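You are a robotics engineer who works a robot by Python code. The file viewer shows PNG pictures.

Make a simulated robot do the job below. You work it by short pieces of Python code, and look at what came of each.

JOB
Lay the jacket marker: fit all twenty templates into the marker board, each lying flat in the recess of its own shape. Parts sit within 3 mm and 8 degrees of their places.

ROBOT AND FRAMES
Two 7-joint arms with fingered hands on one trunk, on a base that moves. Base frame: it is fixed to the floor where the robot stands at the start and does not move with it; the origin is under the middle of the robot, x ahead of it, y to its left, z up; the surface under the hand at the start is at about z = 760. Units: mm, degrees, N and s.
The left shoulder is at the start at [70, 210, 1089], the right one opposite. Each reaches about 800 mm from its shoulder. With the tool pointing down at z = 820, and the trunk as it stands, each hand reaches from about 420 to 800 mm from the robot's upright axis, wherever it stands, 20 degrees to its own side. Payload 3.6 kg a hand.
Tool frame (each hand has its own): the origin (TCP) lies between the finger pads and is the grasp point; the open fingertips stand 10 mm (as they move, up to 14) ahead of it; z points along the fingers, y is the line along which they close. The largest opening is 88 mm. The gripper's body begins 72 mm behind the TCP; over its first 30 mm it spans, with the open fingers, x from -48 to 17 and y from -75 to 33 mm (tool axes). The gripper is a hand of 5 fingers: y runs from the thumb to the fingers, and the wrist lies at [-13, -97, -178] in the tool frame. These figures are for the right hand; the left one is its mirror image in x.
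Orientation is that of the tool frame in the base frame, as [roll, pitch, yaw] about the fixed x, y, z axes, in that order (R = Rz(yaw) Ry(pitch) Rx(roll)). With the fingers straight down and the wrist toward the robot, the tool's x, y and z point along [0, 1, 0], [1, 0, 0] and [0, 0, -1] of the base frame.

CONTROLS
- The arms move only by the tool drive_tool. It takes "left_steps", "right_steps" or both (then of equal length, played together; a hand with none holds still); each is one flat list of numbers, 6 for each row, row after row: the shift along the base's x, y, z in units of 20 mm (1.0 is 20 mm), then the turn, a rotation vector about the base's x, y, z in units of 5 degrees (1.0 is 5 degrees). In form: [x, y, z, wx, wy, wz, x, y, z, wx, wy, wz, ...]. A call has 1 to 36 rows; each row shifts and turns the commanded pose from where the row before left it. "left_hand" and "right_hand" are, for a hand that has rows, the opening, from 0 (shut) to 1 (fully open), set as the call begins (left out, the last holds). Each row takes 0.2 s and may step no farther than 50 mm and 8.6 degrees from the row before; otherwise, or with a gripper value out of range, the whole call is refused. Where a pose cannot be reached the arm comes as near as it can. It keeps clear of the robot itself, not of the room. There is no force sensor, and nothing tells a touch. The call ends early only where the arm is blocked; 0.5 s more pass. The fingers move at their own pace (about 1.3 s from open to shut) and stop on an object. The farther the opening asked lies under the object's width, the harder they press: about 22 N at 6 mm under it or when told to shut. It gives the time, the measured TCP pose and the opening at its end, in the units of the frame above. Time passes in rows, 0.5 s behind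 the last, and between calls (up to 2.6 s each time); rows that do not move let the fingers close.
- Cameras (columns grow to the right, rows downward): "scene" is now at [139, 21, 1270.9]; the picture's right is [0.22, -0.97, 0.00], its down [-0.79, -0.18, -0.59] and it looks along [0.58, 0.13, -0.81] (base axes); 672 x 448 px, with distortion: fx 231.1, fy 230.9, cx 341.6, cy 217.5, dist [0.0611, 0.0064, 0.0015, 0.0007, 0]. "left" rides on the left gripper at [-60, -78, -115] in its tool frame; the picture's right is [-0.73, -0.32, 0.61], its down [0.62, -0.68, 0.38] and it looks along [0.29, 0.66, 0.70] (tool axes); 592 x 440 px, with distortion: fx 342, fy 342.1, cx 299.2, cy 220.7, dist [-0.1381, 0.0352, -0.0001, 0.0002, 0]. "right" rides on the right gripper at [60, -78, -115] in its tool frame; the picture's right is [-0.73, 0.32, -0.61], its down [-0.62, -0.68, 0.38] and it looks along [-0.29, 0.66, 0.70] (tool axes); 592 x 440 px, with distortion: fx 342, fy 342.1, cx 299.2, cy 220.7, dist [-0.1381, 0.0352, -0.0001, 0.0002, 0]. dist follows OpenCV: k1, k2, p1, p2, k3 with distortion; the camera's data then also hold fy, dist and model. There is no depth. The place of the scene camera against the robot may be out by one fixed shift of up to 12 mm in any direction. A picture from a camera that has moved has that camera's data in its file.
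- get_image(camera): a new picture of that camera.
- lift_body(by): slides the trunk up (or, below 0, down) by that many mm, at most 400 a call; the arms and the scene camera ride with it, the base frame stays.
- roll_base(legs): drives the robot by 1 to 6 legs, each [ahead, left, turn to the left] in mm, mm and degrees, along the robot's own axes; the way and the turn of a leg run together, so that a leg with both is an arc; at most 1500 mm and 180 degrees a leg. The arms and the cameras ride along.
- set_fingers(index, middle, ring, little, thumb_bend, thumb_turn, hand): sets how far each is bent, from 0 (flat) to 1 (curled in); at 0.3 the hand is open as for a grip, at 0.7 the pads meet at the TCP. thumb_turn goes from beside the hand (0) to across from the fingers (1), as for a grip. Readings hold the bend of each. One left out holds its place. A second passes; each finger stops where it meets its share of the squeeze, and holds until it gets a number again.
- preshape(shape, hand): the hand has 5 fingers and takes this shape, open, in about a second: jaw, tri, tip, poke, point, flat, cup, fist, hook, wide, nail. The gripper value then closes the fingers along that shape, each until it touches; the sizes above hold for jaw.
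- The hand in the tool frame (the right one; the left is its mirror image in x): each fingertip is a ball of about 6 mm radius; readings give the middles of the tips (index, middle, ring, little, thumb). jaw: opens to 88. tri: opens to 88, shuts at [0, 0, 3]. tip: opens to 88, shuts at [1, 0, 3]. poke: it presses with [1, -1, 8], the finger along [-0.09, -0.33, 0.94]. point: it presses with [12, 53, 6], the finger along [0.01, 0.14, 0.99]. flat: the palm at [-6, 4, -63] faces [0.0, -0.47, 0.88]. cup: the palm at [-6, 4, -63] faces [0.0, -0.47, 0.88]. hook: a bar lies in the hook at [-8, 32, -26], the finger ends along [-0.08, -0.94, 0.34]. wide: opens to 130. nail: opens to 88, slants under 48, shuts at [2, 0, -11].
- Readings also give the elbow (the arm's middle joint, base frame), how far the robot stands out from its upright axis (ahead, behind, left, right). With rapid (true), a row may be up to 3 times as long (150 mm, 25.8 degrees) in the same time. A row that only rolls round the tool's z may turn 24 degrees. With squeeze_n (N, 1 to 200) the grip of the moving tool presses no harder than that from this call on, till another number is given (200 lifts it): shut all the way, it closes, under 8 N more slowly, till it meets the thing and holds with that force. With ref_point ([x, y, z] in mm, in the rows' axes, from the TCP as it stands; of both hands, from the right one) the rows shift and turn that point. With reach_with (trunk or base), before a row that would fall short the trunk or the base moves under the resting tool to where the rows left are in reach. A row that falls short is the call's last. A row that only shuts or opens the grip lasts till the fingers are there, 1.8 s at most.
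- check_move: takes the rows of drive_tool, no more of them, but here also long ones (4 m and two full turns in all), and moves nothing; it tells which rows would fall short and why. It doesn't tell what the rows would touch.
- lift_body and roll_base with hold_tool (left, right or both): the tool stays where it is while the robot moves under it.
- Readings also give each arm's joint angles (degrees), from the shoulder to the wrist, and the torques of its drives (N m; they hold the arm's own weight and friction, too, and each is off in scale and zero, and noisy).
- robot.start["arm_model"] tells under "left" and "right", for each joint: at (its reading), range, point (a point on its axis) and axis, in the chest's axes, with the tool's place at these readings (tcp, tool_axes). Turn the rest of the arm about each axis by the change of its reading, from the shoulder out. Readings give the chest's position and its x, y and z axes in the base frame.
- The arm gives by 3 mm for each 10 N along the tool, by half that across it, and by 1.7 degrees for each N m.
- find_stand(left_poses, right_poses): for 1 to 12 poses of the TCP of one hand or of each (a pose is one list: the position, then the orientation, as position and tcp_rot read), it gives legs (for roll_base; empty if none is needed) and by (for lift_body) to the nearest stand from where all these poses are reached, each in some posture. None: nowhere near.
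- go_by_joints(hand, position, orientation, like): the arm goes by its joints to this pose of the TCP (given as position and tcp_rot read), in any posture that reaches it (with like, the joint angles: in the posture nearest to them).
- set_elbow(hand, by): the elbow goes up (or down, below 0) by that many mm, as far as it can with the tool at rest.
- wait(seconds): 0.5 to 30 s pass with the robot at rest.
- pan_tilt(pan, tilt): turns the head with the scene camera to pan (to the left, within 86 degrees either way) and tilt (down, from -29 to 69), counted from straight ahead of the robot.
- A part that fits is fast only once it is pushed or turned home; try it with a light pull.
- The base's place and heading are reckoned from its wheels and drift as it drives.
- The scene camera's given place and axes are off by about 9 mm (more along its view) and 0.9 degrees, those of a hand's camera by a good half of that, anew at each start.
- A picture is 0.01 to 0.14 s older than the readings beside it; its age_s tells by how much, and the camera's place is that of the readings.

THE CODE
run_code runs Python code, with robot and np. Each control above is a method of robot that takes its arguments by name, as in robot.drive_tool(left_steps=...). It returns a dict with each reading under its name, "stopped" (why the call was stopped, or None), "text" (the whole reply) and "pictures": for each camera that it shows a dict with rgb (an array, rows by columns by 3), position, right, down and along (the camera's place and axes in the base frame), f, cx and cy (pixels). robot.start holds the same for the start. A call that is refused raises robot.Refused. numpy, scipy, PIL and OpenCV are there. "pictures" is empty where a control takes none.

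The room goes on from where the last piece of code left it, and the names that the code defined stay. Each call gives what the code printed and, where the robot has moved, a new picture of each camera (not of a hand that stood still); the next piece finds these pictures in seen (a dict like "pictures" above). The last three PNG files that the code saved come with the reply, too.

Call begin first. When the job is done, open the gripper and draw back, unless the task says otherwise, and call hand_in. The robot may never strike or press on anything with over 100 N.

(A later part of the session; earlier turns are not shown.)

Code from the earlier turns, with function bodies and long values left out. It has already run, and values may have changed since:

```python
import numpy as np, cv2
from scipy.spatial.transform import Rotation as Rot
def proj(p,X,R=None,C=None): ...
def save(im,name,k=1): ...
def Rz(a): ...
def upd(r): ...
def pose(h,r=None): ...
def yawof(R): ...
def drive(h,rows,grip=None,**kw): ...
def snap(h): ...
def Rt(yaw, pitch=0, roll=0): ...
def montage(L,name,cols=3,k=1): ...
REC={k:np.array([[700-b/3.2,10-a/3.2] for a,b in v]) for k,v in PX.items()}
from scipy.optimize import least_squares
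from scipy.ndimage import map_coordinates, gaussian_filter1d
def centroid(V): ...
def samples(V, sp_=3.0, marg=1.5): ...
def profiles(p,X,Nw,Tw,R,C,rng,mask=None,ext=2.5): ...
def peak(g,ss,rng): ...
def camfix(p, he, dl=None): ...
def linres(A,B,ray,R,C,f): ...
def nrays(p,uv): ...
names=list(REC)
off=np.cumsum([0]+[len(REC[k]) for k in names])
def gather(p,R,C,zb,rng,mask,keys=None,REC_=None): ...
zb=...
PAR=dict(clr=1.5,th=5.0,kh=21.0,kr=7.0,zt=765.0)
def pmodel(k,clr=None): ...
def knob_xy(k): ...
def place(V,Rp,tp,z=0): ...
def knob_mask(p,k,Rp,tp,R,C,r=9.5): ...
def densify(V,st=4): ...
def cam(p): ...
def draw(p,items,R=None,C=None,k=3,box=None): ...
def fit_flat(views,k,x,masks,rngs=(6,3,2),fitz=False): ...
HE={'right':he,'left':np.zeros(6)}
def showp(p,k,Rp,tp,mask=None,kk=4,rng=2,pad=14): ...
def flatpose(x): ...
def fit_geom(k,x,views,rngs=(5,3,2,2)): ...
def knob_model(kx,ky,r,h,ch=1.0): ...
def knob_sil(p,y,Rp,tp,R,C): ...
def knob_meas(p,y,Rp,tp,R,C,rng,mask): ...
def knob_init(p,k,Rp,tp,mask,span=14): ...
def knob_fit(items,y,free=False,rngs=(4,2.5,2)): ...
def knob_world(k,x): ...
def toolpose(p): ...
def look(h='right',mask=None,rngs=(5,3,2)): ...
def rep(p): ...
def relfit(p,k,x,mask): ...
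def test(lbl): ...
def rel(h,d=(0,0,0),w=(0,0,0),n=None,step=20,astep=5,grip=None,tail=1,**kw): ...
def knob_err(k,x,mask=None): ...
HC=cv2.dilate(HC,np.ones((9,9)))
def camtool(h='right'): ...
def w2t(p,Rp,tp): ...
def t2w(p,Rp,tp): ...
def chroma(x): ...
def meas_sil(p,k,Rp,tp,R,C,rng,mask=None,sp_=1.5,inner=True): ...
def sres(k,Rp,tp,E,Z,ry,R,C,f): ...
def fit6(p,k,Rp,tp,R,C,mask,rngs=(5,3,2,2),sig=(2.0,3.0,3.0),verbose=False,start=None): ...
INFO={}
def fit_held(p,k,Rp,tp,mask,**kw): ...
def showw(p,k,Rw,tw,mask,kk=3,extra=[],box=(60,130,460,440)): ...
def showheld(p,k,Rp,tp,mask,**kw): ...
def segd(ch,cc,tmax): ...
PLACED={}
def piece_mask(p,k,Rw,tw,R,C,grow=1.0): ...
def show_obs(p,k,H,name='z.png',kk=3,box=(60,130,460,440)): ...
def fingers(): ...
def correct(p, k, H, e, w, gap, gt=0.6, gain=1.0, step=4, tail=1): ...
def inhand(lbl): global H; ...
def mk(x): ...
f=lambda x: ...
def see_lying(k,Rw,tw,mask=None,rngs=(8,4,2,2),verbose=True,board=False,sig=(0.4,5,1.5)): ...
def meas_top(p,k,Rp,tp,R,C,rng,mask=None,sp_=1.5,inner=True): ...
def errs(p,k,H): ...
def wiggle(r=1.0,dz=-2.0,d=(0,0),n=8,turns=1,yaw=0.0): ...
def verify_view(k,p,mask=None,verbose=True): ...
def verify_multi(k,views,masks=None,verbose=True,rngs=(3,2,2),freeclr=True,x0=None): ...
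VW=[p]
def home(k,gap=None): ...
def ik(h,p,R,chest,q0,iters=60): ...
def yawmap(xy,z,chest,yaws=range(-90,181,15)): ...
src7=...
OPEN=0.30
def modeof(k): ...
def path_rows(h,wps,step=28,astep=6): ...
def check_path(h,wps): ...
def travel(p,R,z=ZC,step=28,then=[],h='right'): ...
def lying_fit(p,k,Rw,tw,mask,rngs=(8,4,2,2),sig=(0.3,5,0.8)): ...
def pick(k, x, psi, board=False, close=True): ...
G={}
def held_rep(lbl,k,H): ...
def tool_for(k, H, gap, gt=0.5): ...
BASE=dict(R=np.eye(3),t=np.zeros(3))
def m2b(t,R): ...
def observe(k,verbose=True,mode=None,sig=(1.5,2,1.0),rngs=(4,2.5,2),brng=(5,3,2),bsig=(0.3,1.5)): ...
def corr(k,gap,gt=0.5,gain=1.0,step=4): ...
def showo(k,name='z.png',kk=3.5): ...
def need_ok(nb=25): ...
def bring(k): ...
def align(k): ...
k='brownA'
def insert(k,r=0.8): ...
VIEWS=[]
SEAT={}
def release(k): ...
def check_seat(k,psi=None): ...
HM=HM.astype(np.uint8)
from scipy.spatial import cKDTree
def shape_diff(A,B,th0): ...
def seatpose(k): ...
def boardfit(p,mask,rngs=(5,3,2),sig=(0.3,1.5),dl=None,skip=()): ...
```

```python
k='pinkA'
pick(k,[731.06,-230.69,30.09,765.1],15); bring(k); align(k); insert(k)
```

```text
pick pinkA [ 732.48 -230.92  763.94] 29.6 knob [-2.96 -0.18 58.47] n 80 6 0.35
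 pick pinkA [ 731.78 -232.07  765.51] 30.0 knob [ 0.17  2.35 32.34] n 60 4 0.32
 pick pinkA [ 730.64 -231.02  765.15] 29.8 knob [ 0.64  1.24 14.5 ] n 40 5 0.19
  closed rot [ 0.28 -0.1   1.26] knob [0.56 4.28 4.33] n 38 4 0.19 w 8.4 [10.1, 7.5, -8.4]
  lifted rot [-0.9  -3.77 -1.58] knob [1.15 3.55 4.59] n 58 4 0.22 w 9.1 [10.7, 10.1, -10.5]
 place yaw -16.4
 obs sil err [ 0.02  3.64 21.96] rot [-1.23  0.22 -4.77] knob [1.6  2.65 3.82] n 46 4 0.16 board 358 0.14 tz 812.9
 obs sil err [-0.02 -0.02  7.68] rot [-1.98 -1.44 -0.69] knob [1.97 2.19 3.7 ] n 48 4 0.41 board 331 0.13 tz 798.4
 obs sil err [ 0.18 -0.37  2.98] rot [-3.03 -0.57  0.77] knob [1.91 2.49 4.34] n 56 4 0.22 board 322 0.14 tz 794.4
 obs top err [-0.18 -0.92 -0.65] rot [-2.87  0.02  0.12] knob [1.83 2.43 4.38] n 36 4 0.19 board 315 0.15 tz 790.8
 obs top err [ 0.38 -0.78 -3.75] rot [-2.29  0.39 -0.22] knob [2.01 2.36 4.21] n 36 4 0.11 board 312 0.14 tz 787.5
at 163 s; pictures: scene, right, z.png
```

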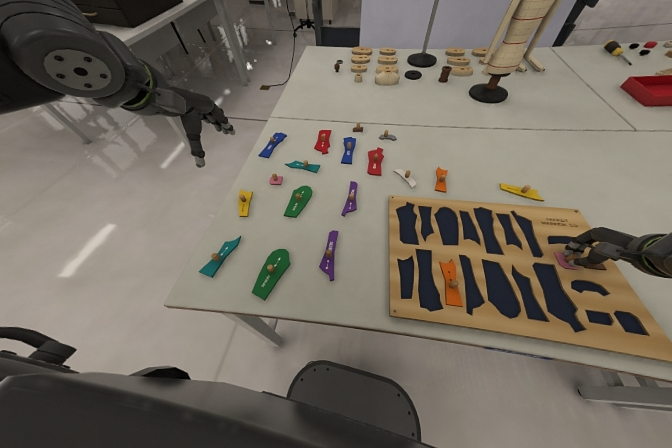

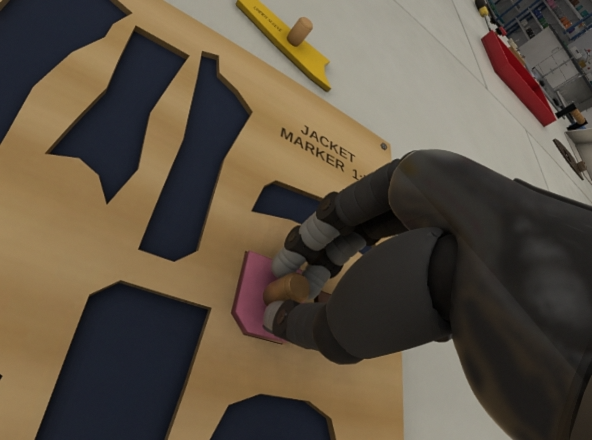

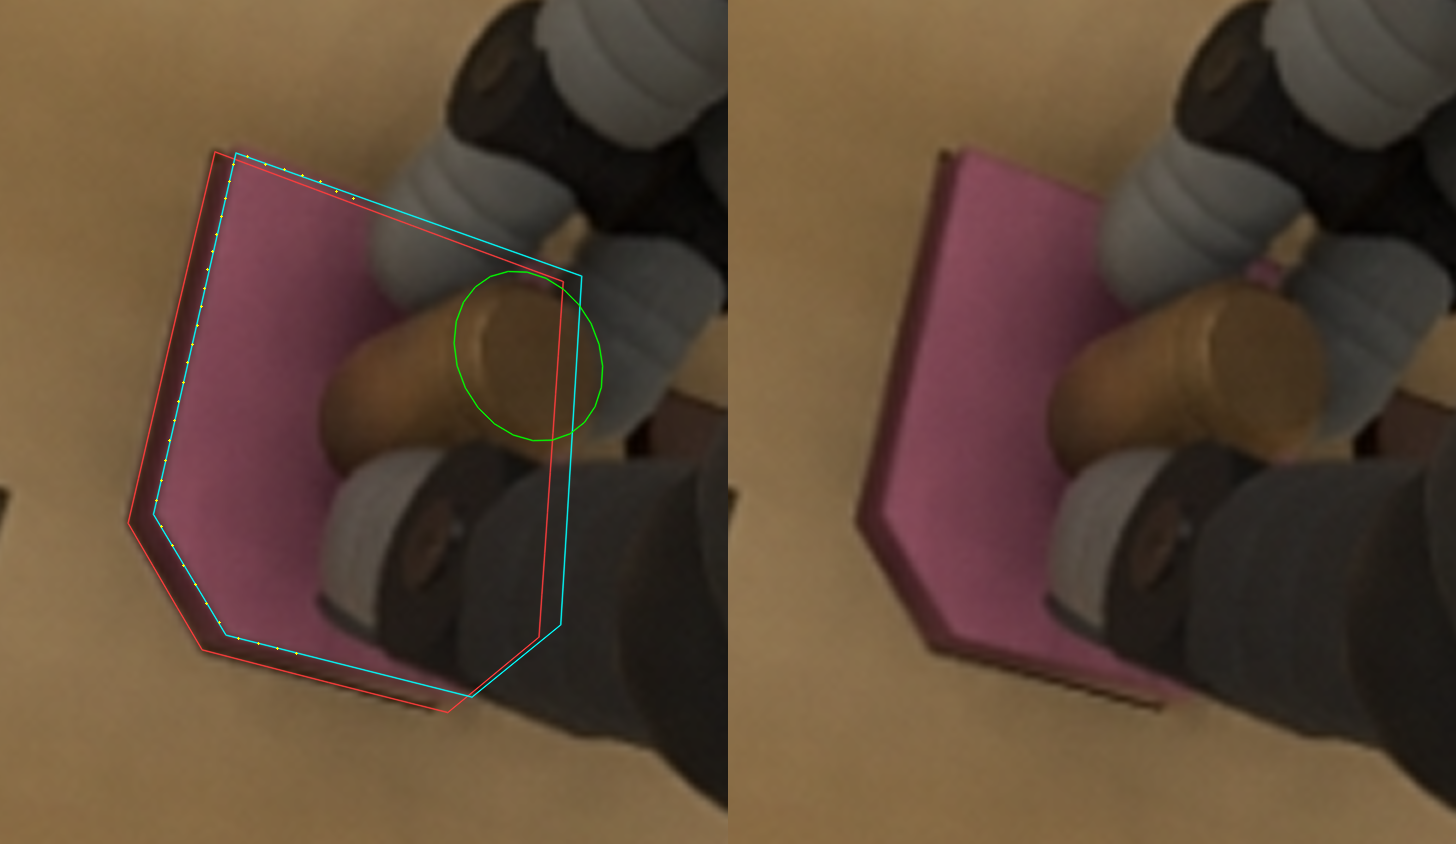

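```python
release(k); check_seat(k)
```

```text
seat pinkA    dxy  0.51 -0.30 tilt  0.03  0.96 yaw  0.03 top 1.60 (1.3..1.9) clr 0.49 views 2 n 134 e 0.21 sd tilt 0.58 0.54 z 0.25
 board pts [346, 472]
at 169 s; pictures: scene, right, v.png
```

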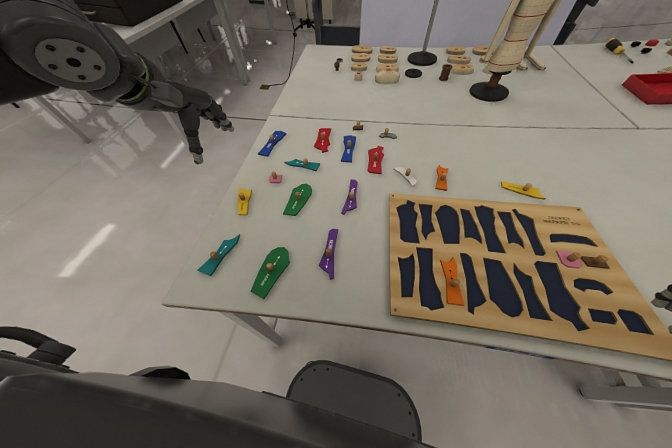

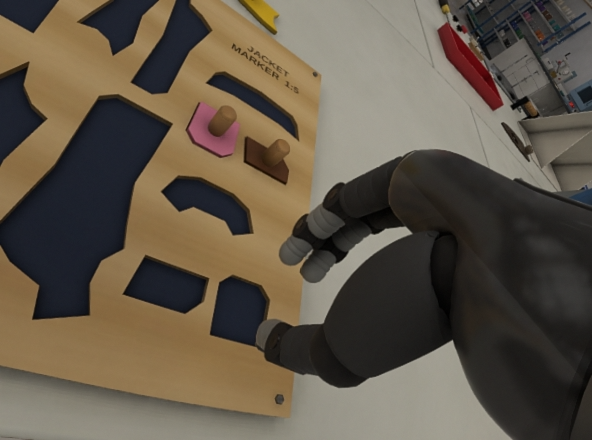

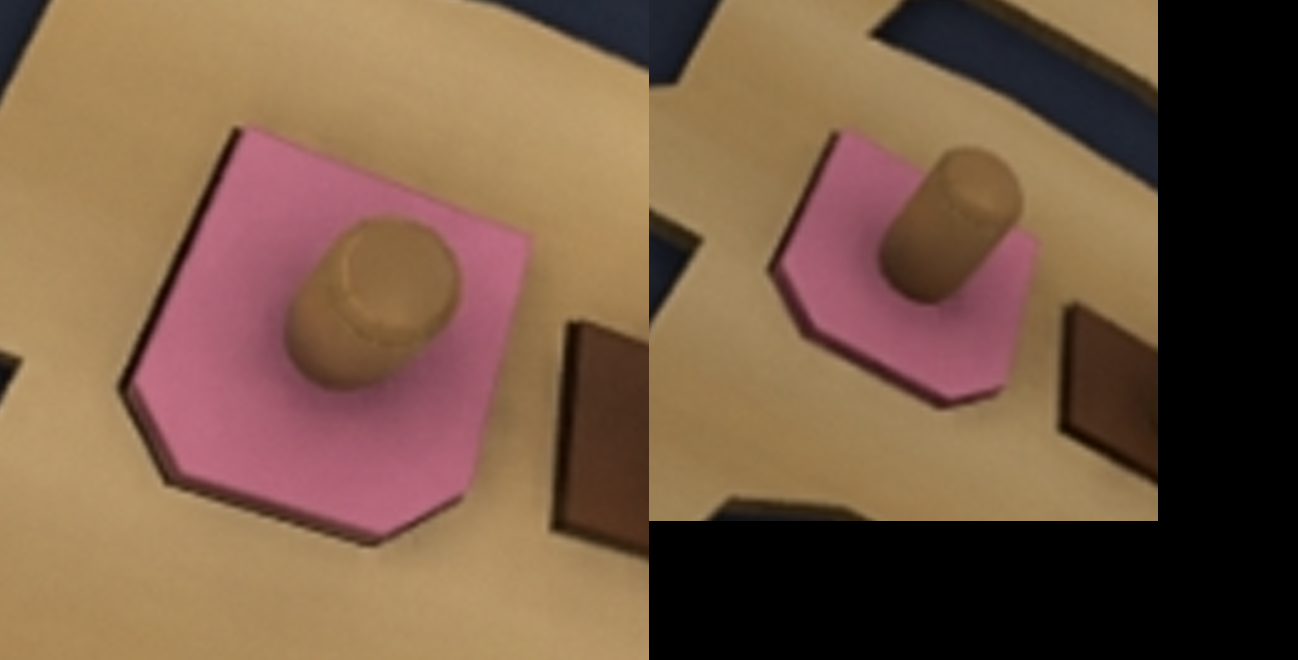

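```python
k='yellowB'
pick(k,[697.77,-348.36,-106.16,765.1],-15); bring(k); align(k); insert(k)
```

```text
pick yellowB [ 697.43 -349.7   765.31] -106.2 knob [-1.65  2.87 58.89] n 149 5 0.36
 pick yellowB [ 697.98 -349.84  765.24] -106.0 knob [ 0.38  1.23 30.75] n 109 6 0.26
 pick yellowB [ 699.26 -350.68  764.84] -106.2 knob [ 0.39  0.44 15.68] n 87 5 0.2
 pick yellowB [ 698.2  -351.18  765.05] -106.2 knob [ 0.65  0.86 13.91] n 85 5 0.21
  closed rot [ 0.52 -0.27 -4.24] knob [0.73 2.46 4.15] n 81 4 0.25 w 10.3 [8.1, 8.0, -11.8]
  lifted rot [-1.75 -2.24 -3.75] knob [-0.37  1.36  4.84] n 98 5 0.24 w 7.6 [6.8, 8.9, -13.8]
 place yaw 87.7
 obs sil err [-0.28  1.01 20.36] rot [ 1.49 -3.61 -0.81] knob [0.55 1.24 5.91] n 111 5 0.18 board 160 0.12 tz 813.4
 obs sil err [ 0.87 -0.36  6.21] rot [ 0.36 -1.53 -0.21] knob [0.48 1.36 6.01] n 89 4 0.14 board 127 0.11 tz 799.3
 obs sil err [-0.91 -1.18  3.65] rot [-1.17 -0.62  0.16] knob [0.93 1.03 5.15] n 78 5 0.42 board 115 0.12 tz 795.9
 obs sil err [0.17 0.77 2.66] rot [-0.33 -0.71  0.12] knob [0.4  1.19 5.47] n 101 5 0.13 board 100 0.12 tz 795.2
 obs sil err [-1.04  0.5   2.02] rot [-0.62 -1.39 -0.23] knob [1.66 1.37 5.9 ] n 107 5 0.15 board 91 0.14 tz 795.0
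 obs sil err [ 0.99 -0.29  2.77] rot [-0.47 -0.96  0.05] knob [0.55 1.34 5.82] n 107 5 0.11 board 111 0.12 tz 795.7
 obs top err [-0.18 -0.08  0.13] rot [-0.67 -0.83  0.09] knob [0.93 1.42 5.92] n 70 4 0.22 board 96 0.1 tz 793.1
 obs top err [ 0.77  0.27 -3.53] rot [-0.47  0.99  0.62] knob [0.41 1.26 5.66] n 71 4 0.1 board 111 0.12 tz 789.2
at 193 s; pictures: scene, right, z.png
```

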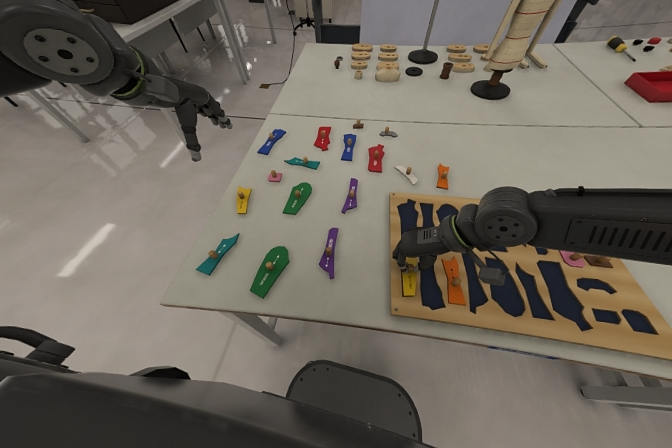

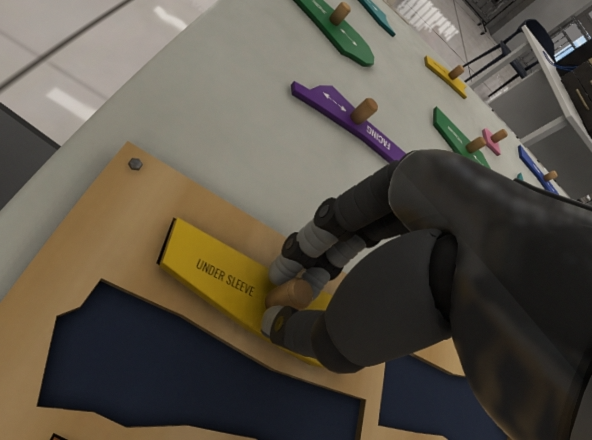

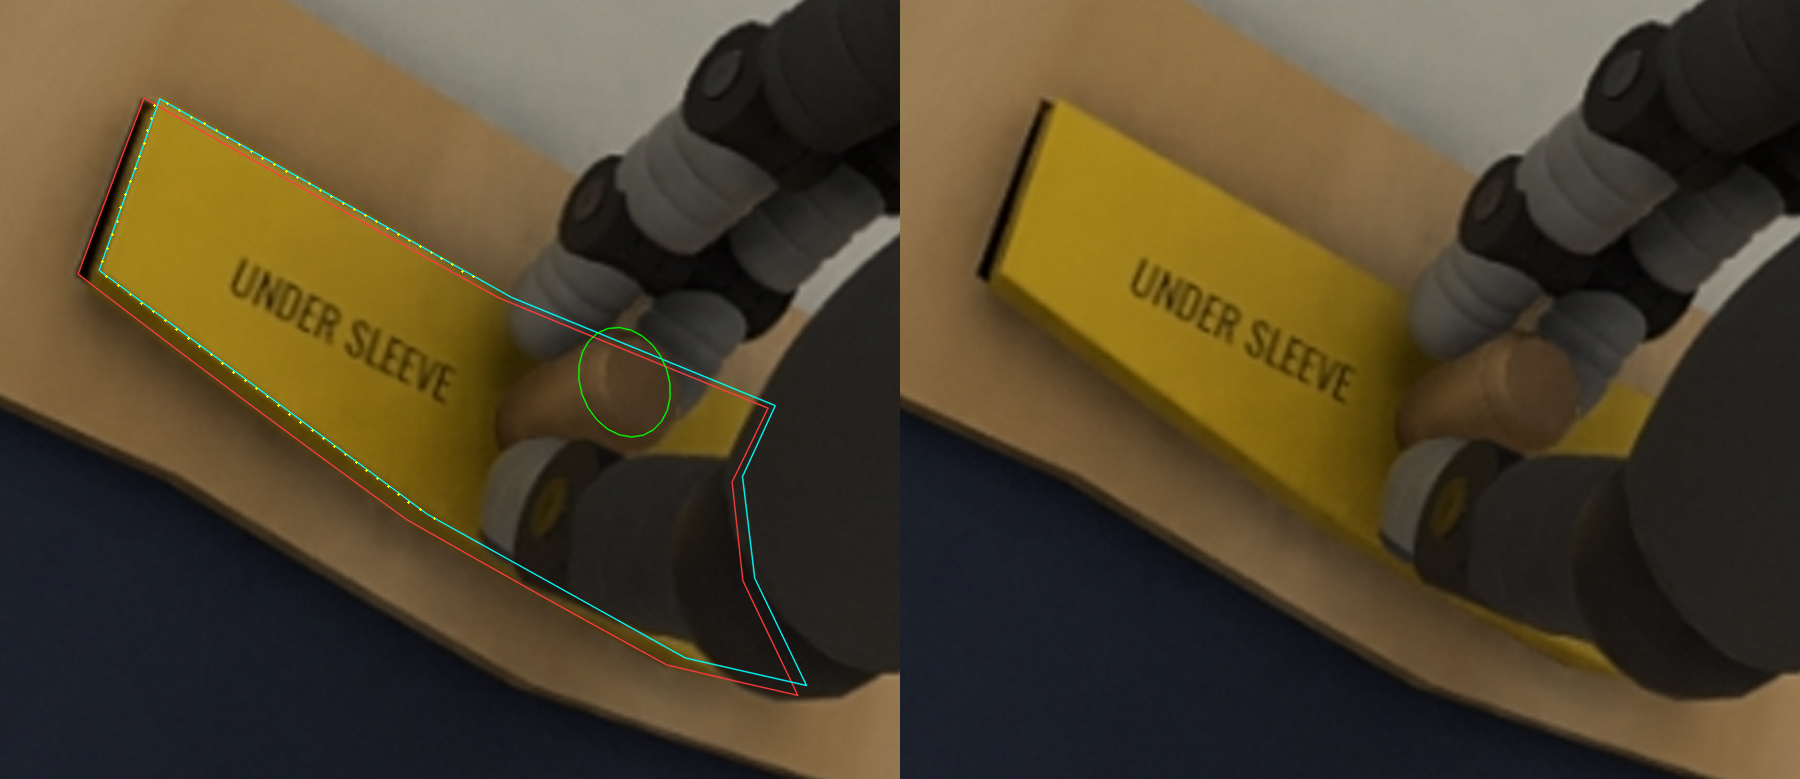

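```python
p=G['p']
for mode in ('top','sil'):
    Hn=fit_held(p,k,*G['H'],HC,mode=mode,sig=(4,4,5),rngs=(4,3,2,2),verbose=True); print(mode,errs(p,k,Hn),Hn[0]@np.r_[knob_xy(k),10]+Hn[1])
X=place(pmodel(k),*t2w(p,*Hn),-PAR['th']); print(X[:,2]-zb)
ex=[(np.c_[densify(REC[k],3),np.full(len(densify(REC[k],3)),zb)],(255,60,60),'l')]
save(showheld(p,k,*Hn,HC,kk=8,extra=ex,box=(150,205,345,375),mode='sil'),'z.png'); fingers()
```

```text
fit dx [ 0.34  1.07 -0.51 -0.13  0.13  0.24] sd [2.06 1.52 0.76 0.32 1.28 3.16] 72 0.11
top (array([ 0.59,  0.31, -3.77]), array([-0.74,  2.09,  1.11])) [0.28 1.39 5.89]
  fit dx [ 1.49  1.3  -0.79 -0.21 -0.8  -2.03] sd [0.97 1.32 0.74 0.26 0.36 1.02] 68 0.17
sil (array([ 0.72, -0.87, -1.48]), array([-1.87,  2.36,  1.44])) [0.2  0.46 3.63]
[ 0.62  1.06 -0.66 -2.26 -3.2  -2.98 -3.09 -3.55 -1.53]
  w 7.6 [7.7, 7.7, 3.9] [-7.4, 9.2, 3.2] [0.1, -13.8, 3.0] t 193.2
at 193 s; pictures: z.png
```

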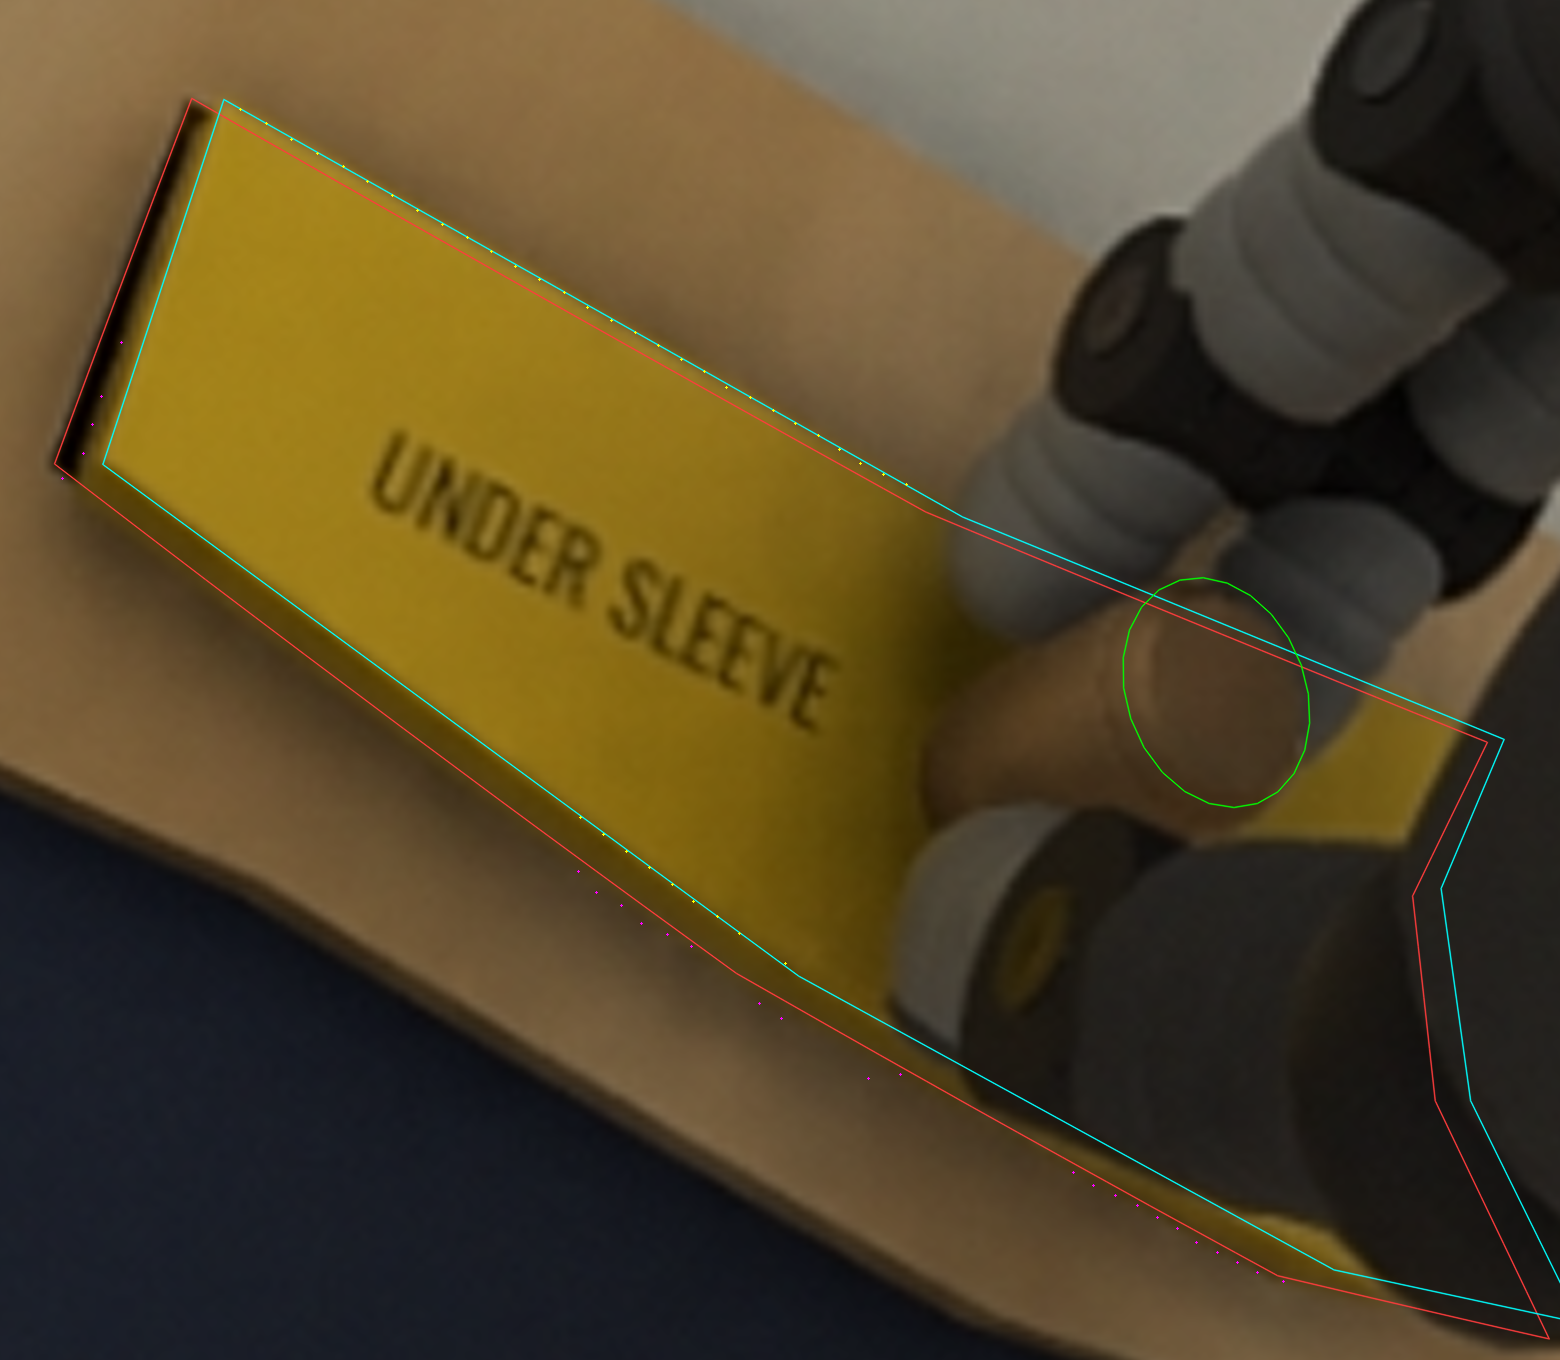

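```python
def at_gap(k,g0,p=None,H=None,sig=(1.0,3,0.1)):
    p=p or G['p']; H=H or G['H']; e,w=errs(p,k,H); Rc,Cc=camtool()
    foot=H[0]@np.r_[knob_xy(k),0]+H[1]; d=foot-Cc; d=d/d[2]
    t_,R_=toolpose(p)
    Rl=R_.T@Rz(w[2])   # level
    tp=foot+d*(e[2]-g0)-Rl@np.r_[knob_xy(k),0]
    Hn=fit_held(p,k,Rl,tp,HC,mode='top',sig=sig,rngs=(4,2.5,2))
    e,w=errs(p,k,Hn); print(' at gap',g0,'err',e,'rot',w,'knob',Hn[0]@np.r_[knob_xy(k),10]+Hn[1],'n',INFO['n'],round(INFO['e'],2))
    return Hn,e,w
for g in (0,-2,-4): at_gap(k,g)
Hn,e,w=at_gap(k,-0.3); G.update(H=Hn,e=e,w=w)
corr(k,-0.6,gt=0,gain=1.0,step=0.7)
observe(k,mode='top',sig=(2,1.5,1.0)); showo(k)
```

```text
at gap 0 err [ 0.95 -1.56  0.05] rot [-2.16 -0.24  0.12] knob [ 0.75 -0.21  2.15] n 70 0.14
 at gap -2 err [ 0.89 -0.51 -1.99] rot [-1.01  0.2   0.25] knob [0.59 0.58 4.14] n 70 0.12
 at gap -4 err [ 0.82  0.56 -4.02] rot [-0.02  0.74  0.51] knob [0.41 1.45 6.13] n 72 0.11
 at gap -0.3 err [ 0.94 -1.4  -0.26] rot [-1.95 -0.18  0.14] knob [ 0.73 -0.11  2.45] n 70 0.13
 obs top err [-0.32 -0.18  0.19] rot [-2.93 -0.46  0.  ] knob [0.7  0.07 2.6 ] n 68 3 0.19 board 105 0.11 tz 789.8
at 194 s; pictures: scene, z.png
```

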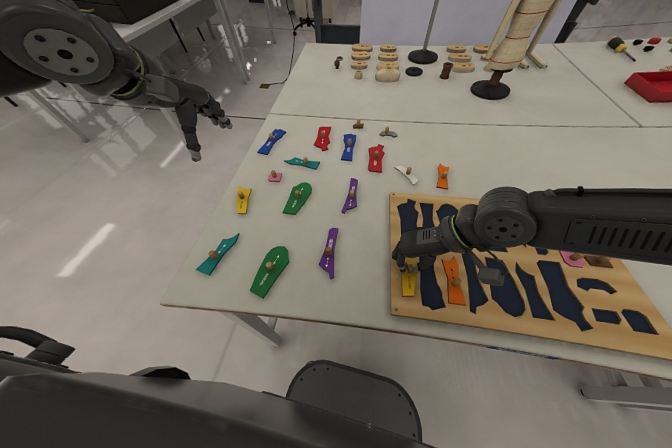

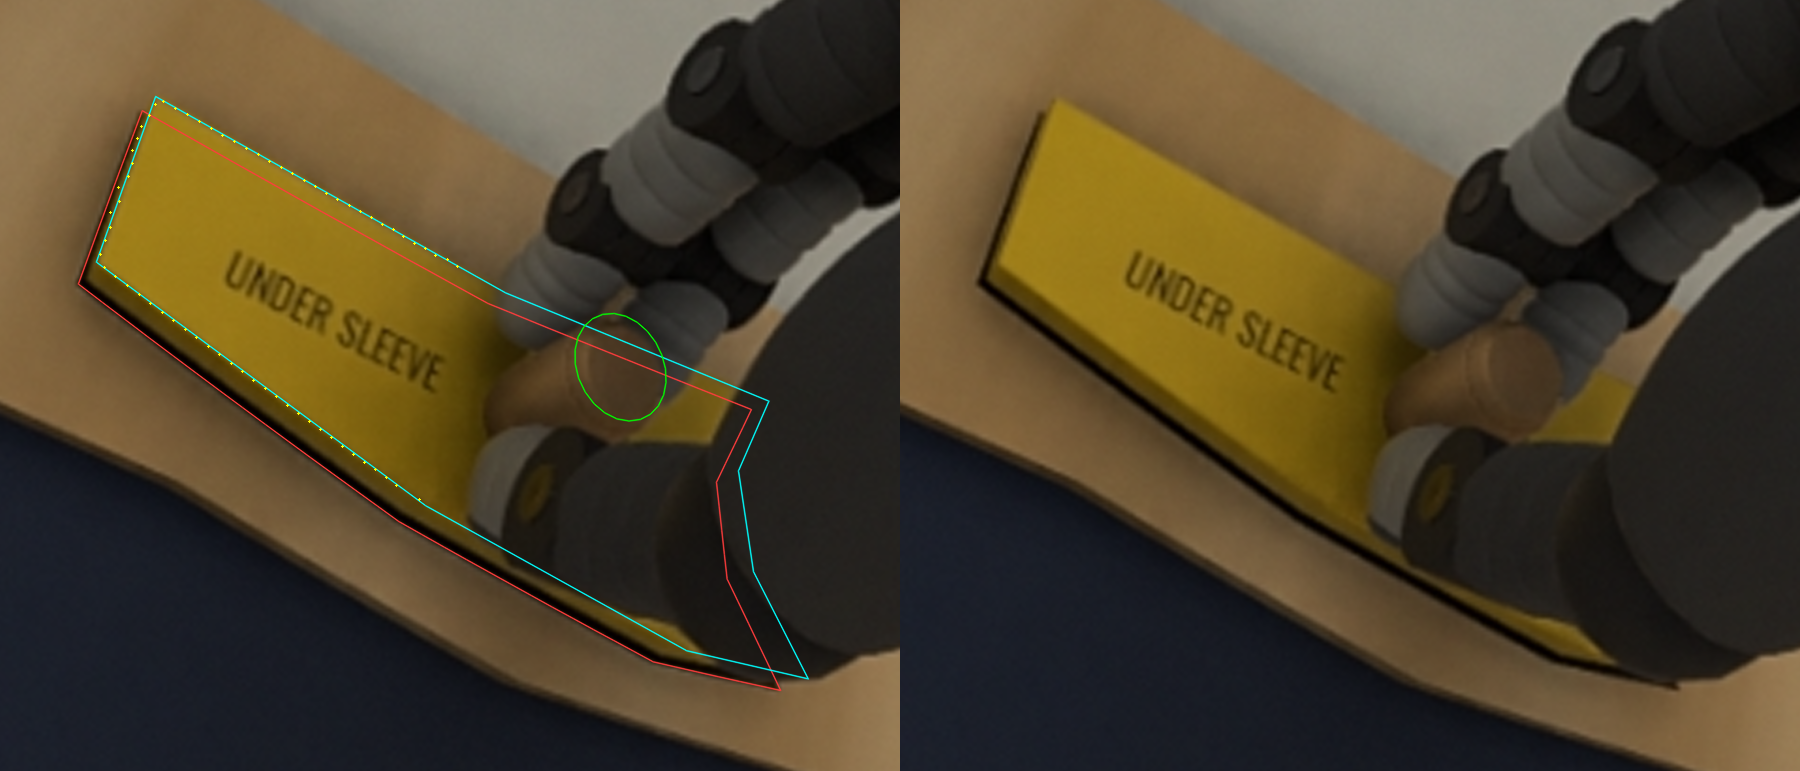

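```python
rel('right',(0,0,-2),n=2); observe(k,mode='top',sig=(2,1.5,0.5))
wiggle(0.7,-2.5); observe(k,mode='top',sig=(2,1.5,0.5)); showo(k)
```

```text
obs top err [-0.22 -0.29 -1.72] rot [-3.03 -0.6   0.15] knob [0.63 0.12 2.62] n 69 3 0.13 board 107 0.09 tz 788.0
 obs top err [-0.09  0.16 -3.63] rot [-0.59  0.15  0.05] knob [0.42 0.07 2.51] n 71 3 0.11 board 105 0.1 tz 786.0
at 197 s; pictures: scene, right, z.png
```

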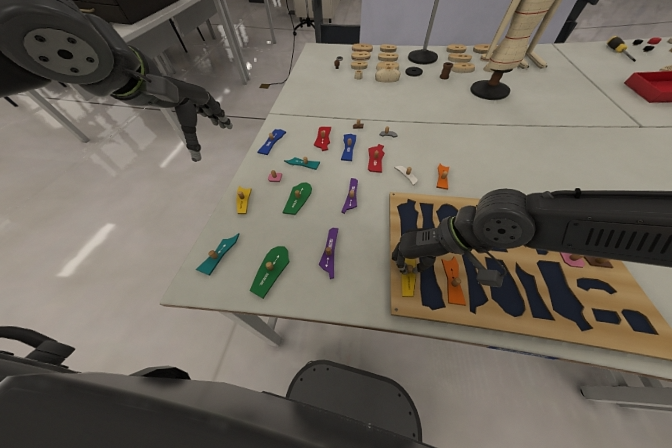

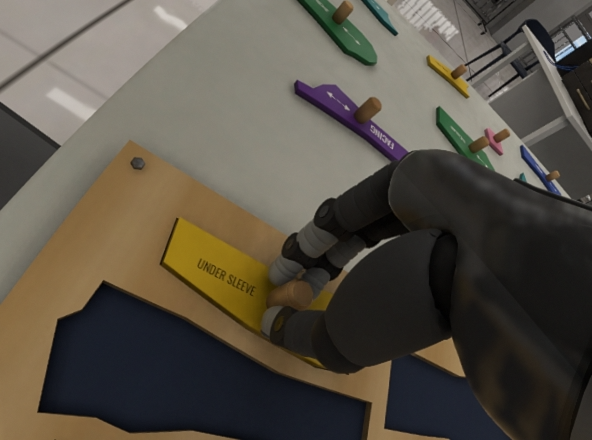

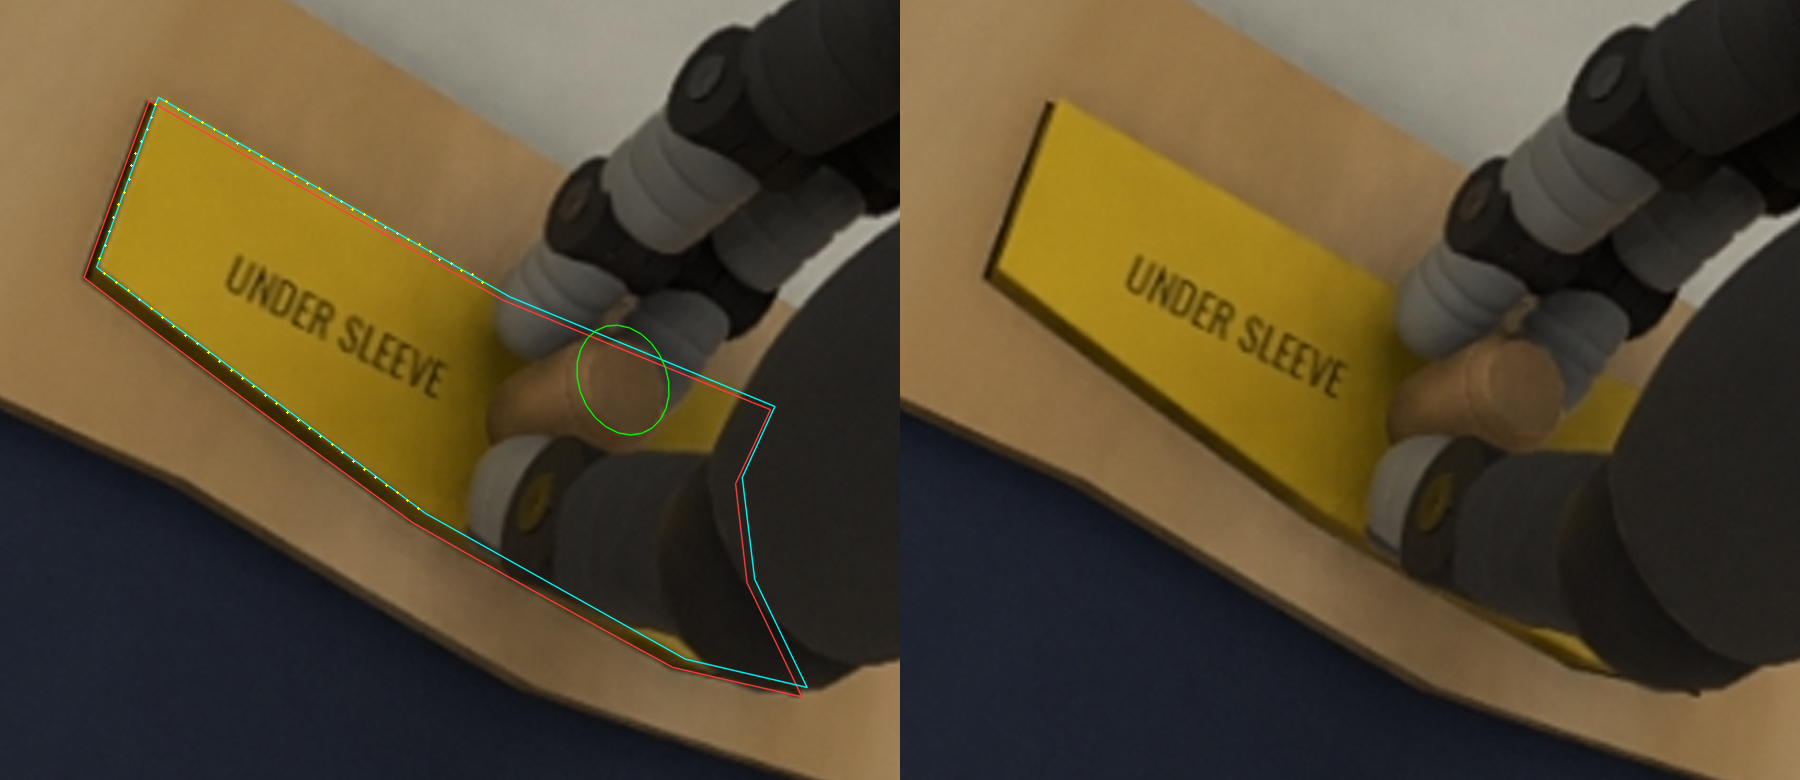

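```python
release(k); check_seat(k)
```

```text
seat yellowB  dxy -0.03  0.32 tilt  1.25 -0.02 yaw -0.02 top 2.10 (1.8..2.6) clr 0.73 views 2 n 287 e 0.21 sd tilt 0.36 0.20 z 0.12
 board pts [151, 400]
at 203 s; pictures: scene, right, v.png
```

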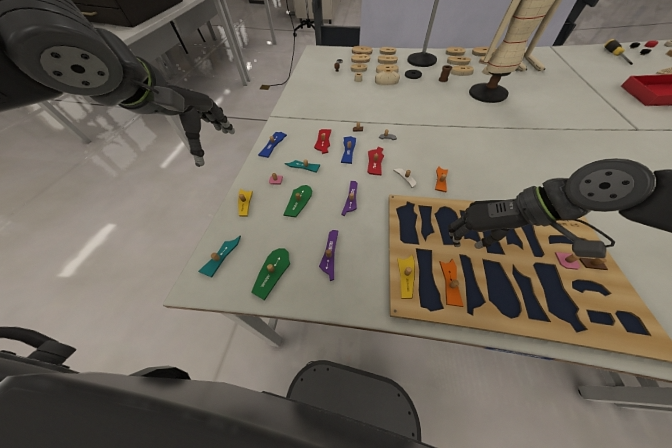

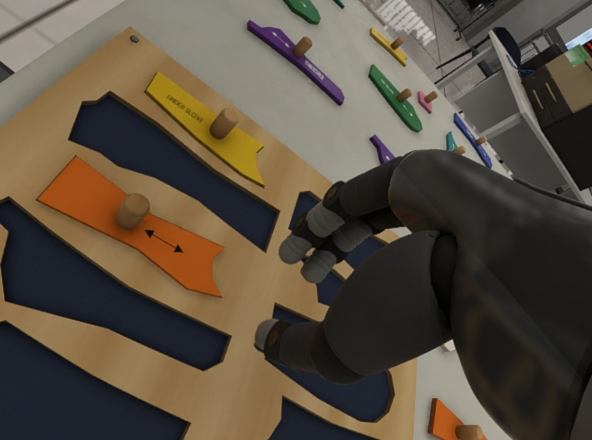

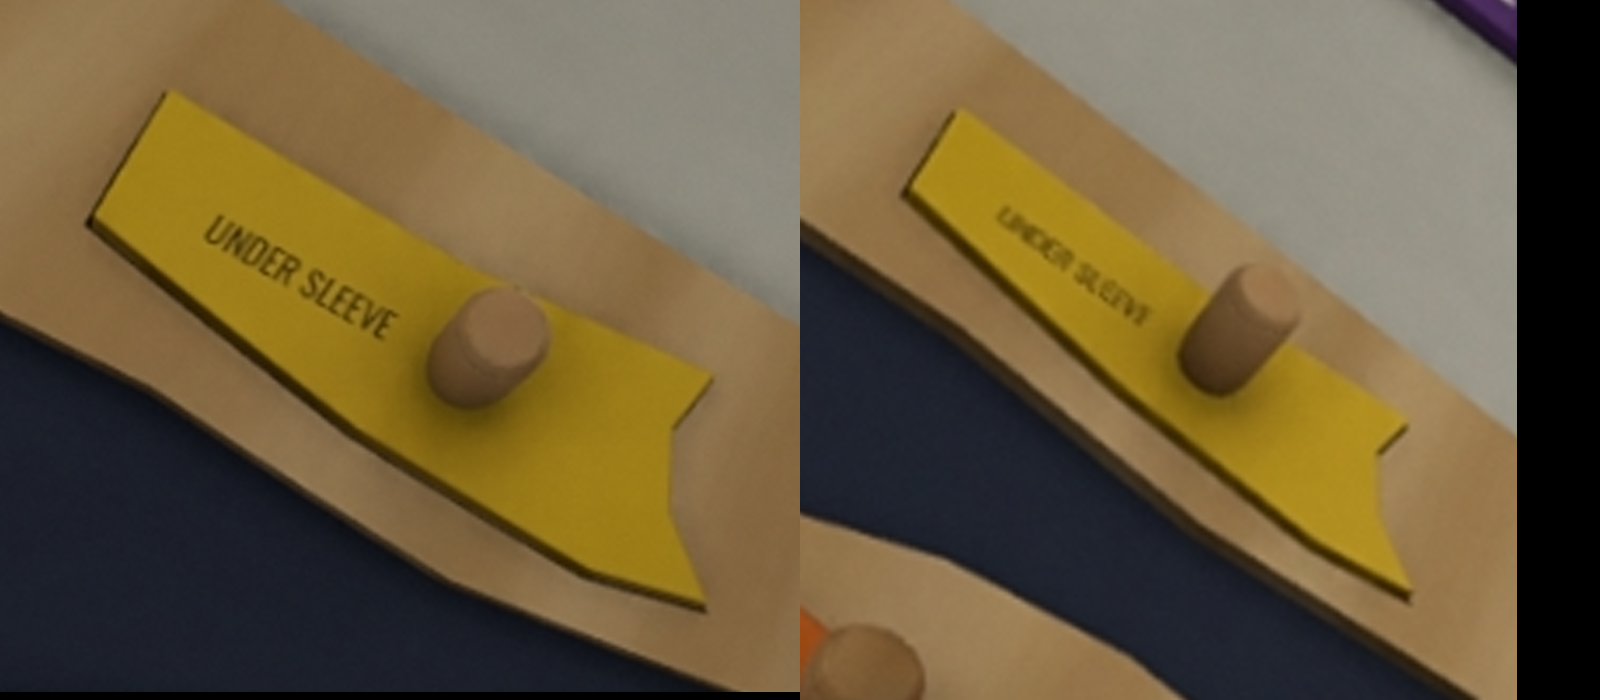

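```python
src9=r'''
def rimoff(k,p=None,H=None):
    p=p or G['p']; R,C=cam(p); V=REC[k]; E,T,N=samples(V,1.5,2.0); W=np.roll(V,-1,0)
    X=np.c_[V[E]+(W-V)[E]*T[:,None],np.full(len(E),zb)]; Nw=np.c_[N,0*T]; Tw=np.c_[-N[:,1],N[:,0],0*T]
    uv,n,ok,ss,pr,sc=profiles(p,X,Nw,Tw,R,C,4,HC,ext=2.0)
    wall=((uv-proj(p,X+[0,0,6],R,C))*n).sum(1); ok&=wall>2.0
    wd=pr[:,-5:].mean(1); ok&=(wd[:,0]-wd[:,2]>25)&(wd[:,0]>70)
    d=np.linalg.norm(pr-wd[:,None],axis=2); d=np.minimum(d,0.75*np.linalg.norm(wd,axis=1)[:,None])
    g=-gaussian_filter1d(d,1.5,axis=1,order=1)*4
    s,b,good,j=peak(g,ss,4); ok&=good&(b>5)
    o={int(e):round(float(np.median((s/sc)[ok&(E==e)])),2) for e in set(E[ok]) if (ok&(E==e)).sum()>=4}
    return o
def bring(k):
    t,R=tool_for(k,G['H'],22); t2,R2=tool_for(k,G['H'],-5)
    print(' place yaw',round(yawof(R),1))
    travel(t,R,then=[(t2,R2)])
    observe(k,rngs=(7,4,2.5,2),sig=(2,2,0.3),brng=(7,4,2)); need_ok()
def align(k):
    corr(k,7); observe(k,sig=(1.5,2,0.25)); need_ok()
    for i in range(3):
        corr(k,2.5,gt=0.4 if i==0 else 0.0,gain=1.0 if i==0 else 0.6); e,w=observe(k,sig=(1.5,2,0.25)); need_ok()
        L=np.linalg.norm(pmodel(k),axis=1).max()
        if np.hypot(*e[:2])<0.7 and abs(np.radians(w[2]))*L<0.6: break
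    showo(k)
def insert(k,r=0.9):
    corr(k,-1.0,gt=0,gain=0.6,step=1.5)
    e,w=observe(k,mode='top',sig=(1.5,1.5,0.3),rngs=(3,2,2)); ro=rimoff(k); print(' rim',ro)
    for i in range(2):
        if np.hypot(*e[:2])>0.9 or max(list(ro.values())+[0])>0.3:
            if e[2]<-0.3: Hn,e,w=at_gap(k,-0.3); G.update(H=Hn,e=e,w=w)
            corr(k,-0.8,gt=0,gain=0.9,step=0.7)
            e,w=observe(k,mode='top',sig=(1.5,1.5,0.3),rngs=(3,2,2)); ro=rimoff(k); print(' rim',ro)
    wiggle(r,max(-4.0,-4.3-e[2]))
    e,w=observe(k,mode='top',sig=(2,1.5,0.5),rngs=(4,2.5,2)); ro=rimoff(k); print(' rim',ro); showo(k)
    L=np.linalg.norm(pmodel(k),axis=1).max()
    return e[2]<-3.0 and np.hypot(*e[:2])<1.1 and max(list(ro.values())+[0])<0.3 and np.radians(np.hypot(w[0],w[1]))*L<2.2
'''
open('st2.py','w').write(src9); exec(src9)
src7=src7.replace("sig=(1,3,0.7)","sig=(1,3,0.3)").replace("sig=(2,2,1),mode","sig=(2,2,0.3),mode").replace("H=w2t(p,Rw,tw); G['p_open']","H=w2t(p,Rw,tw); G['p_open']")
G_=G; exec(src7); open('pk.py','w').write(src7)
k='white'
pick(k,[691.58,-38.42,-53.21,765.1],-5)
```

```text
pick white [691.25 -39.59 765.68] -53.4 knob [ 0.67  0.78 56.58] n 103 9 0.07
 pick white [691.34 -38.94 767.17] -53.4 knob [-0.19  0.89 34.13] n 100 8 0.12
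 pick white [691.9  -39.32 765.11] -53.3 knob [ 0.63  1.47 13.35] n 70 8 0.13
  closed rot [-0.07 -0.31  0.08] knob [0.78 1.93 3.3 ] n 79 9 0.16 w 8.6 [9.4, 11.4, -12.2]
  lifted rot [ 0.7  -1.93 -1.47] knob [-0.03  1.47  3.36] n 58 6 0.35 w 8.6 [9.4, 10.2, -11.4]
at 214 s; pictures: scene, right, z.png
```

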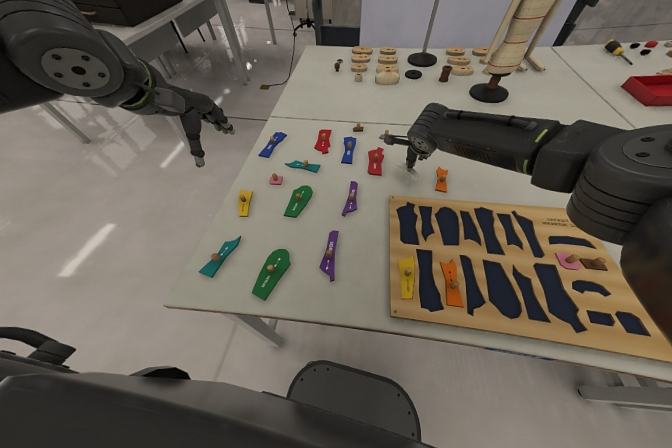

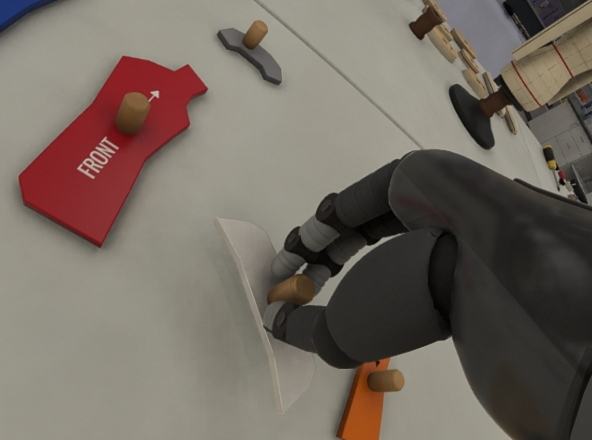

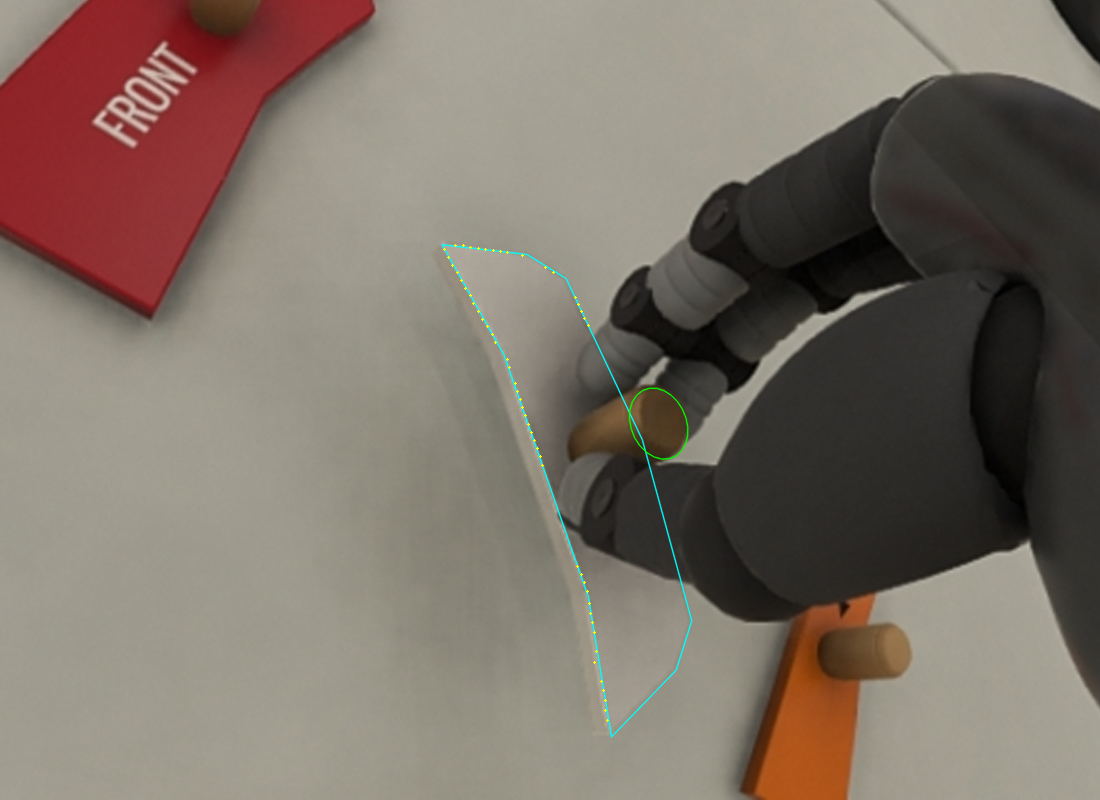

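```python
bring(k); align(k); print(insert(k))
```

```text
place yaw 46.7
 obs top err [ 1.7  -1.82 21.21] rot [-6.53 -0.39 -5.48] knob [0.82 2.32 3.54] n 81 9 0.4 board 487 0.11 tz 811.7
 obs top err [-1.62  1.06  8.12] rot [-1.69 -1.42  4.74] knob [1.58 1.92 3.69] n 83 8 0.16 board 527 0.11 tz 798.7
 obs top err [-0.7  -1.    2.26] rot [-2.82  0.04  0.88] knob [1.06 1.76 3.72] n 79 8 0.13 board 463 0.11 tz 792.9
 obs top err [ 0.73 -0.26  2.66] rot [-2.31 -1.28 -1.51] knob [0.71 1.9  3.6 ] n 72 8 0.13 board 453 0.1 tz 793.2
 obs top err [-0.28  1.24  1.98] rot [-1.04 -1.26  0.17] knob [1.67 2.21 3.74] n 84 8 0.14 board 469 0.1 tz 792.6
 obs top err [-1.05 -0.15 -0.92] rot [-1.69  1.15  0.48] knob [1.42 1.88 3.74] n 85 8 0.12 board 450 0.12 tz 789.7
 rim {8: 0.26, 6: 0.24, 7: 0.34}
 at gap -0.3 err [-1.5  -0.18 -0.33] rot [-2.07  1.28  0.25] knob [1.81 1.69 3.17] n 85 0.19
 obs top err [-0.83  0.39 -1.24] rot [-1.37  4.97 -0.65] knob [2.15 2.25 3.47] n 87 8 0.17 board 428 0.12 tz 789.0
 rim {8: 0.21, 6: 0.35, 7: 0.27}
 at gap -0.3 err [-1.21  0.38 -0.32] rot [-2.49  3.84 -1.34] knob [2.91 2.05 2.58] n 86 0.36
 obs top err [-1.09  0.32 -1.1 ] rot [-1.15  6.98 -0.79] knob [2.65 2.06 2.83] n 89 9 0.2 board 431 0.11 tz 788.4
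 rim {8: 0.2, 6: 0.27, 7: 0.22}
 obs top err [-0.29  0.42 -2.96] rot [0.13 5.14 0.84] knob [2.53 1.92 1.68] n 78 8 0.19 board 422 0.1 tz 785.5
 rim {8: 0.38, 6: 0.44, 7: 0.41}
False
at 231 s; pictures: scene, right, z.png
```

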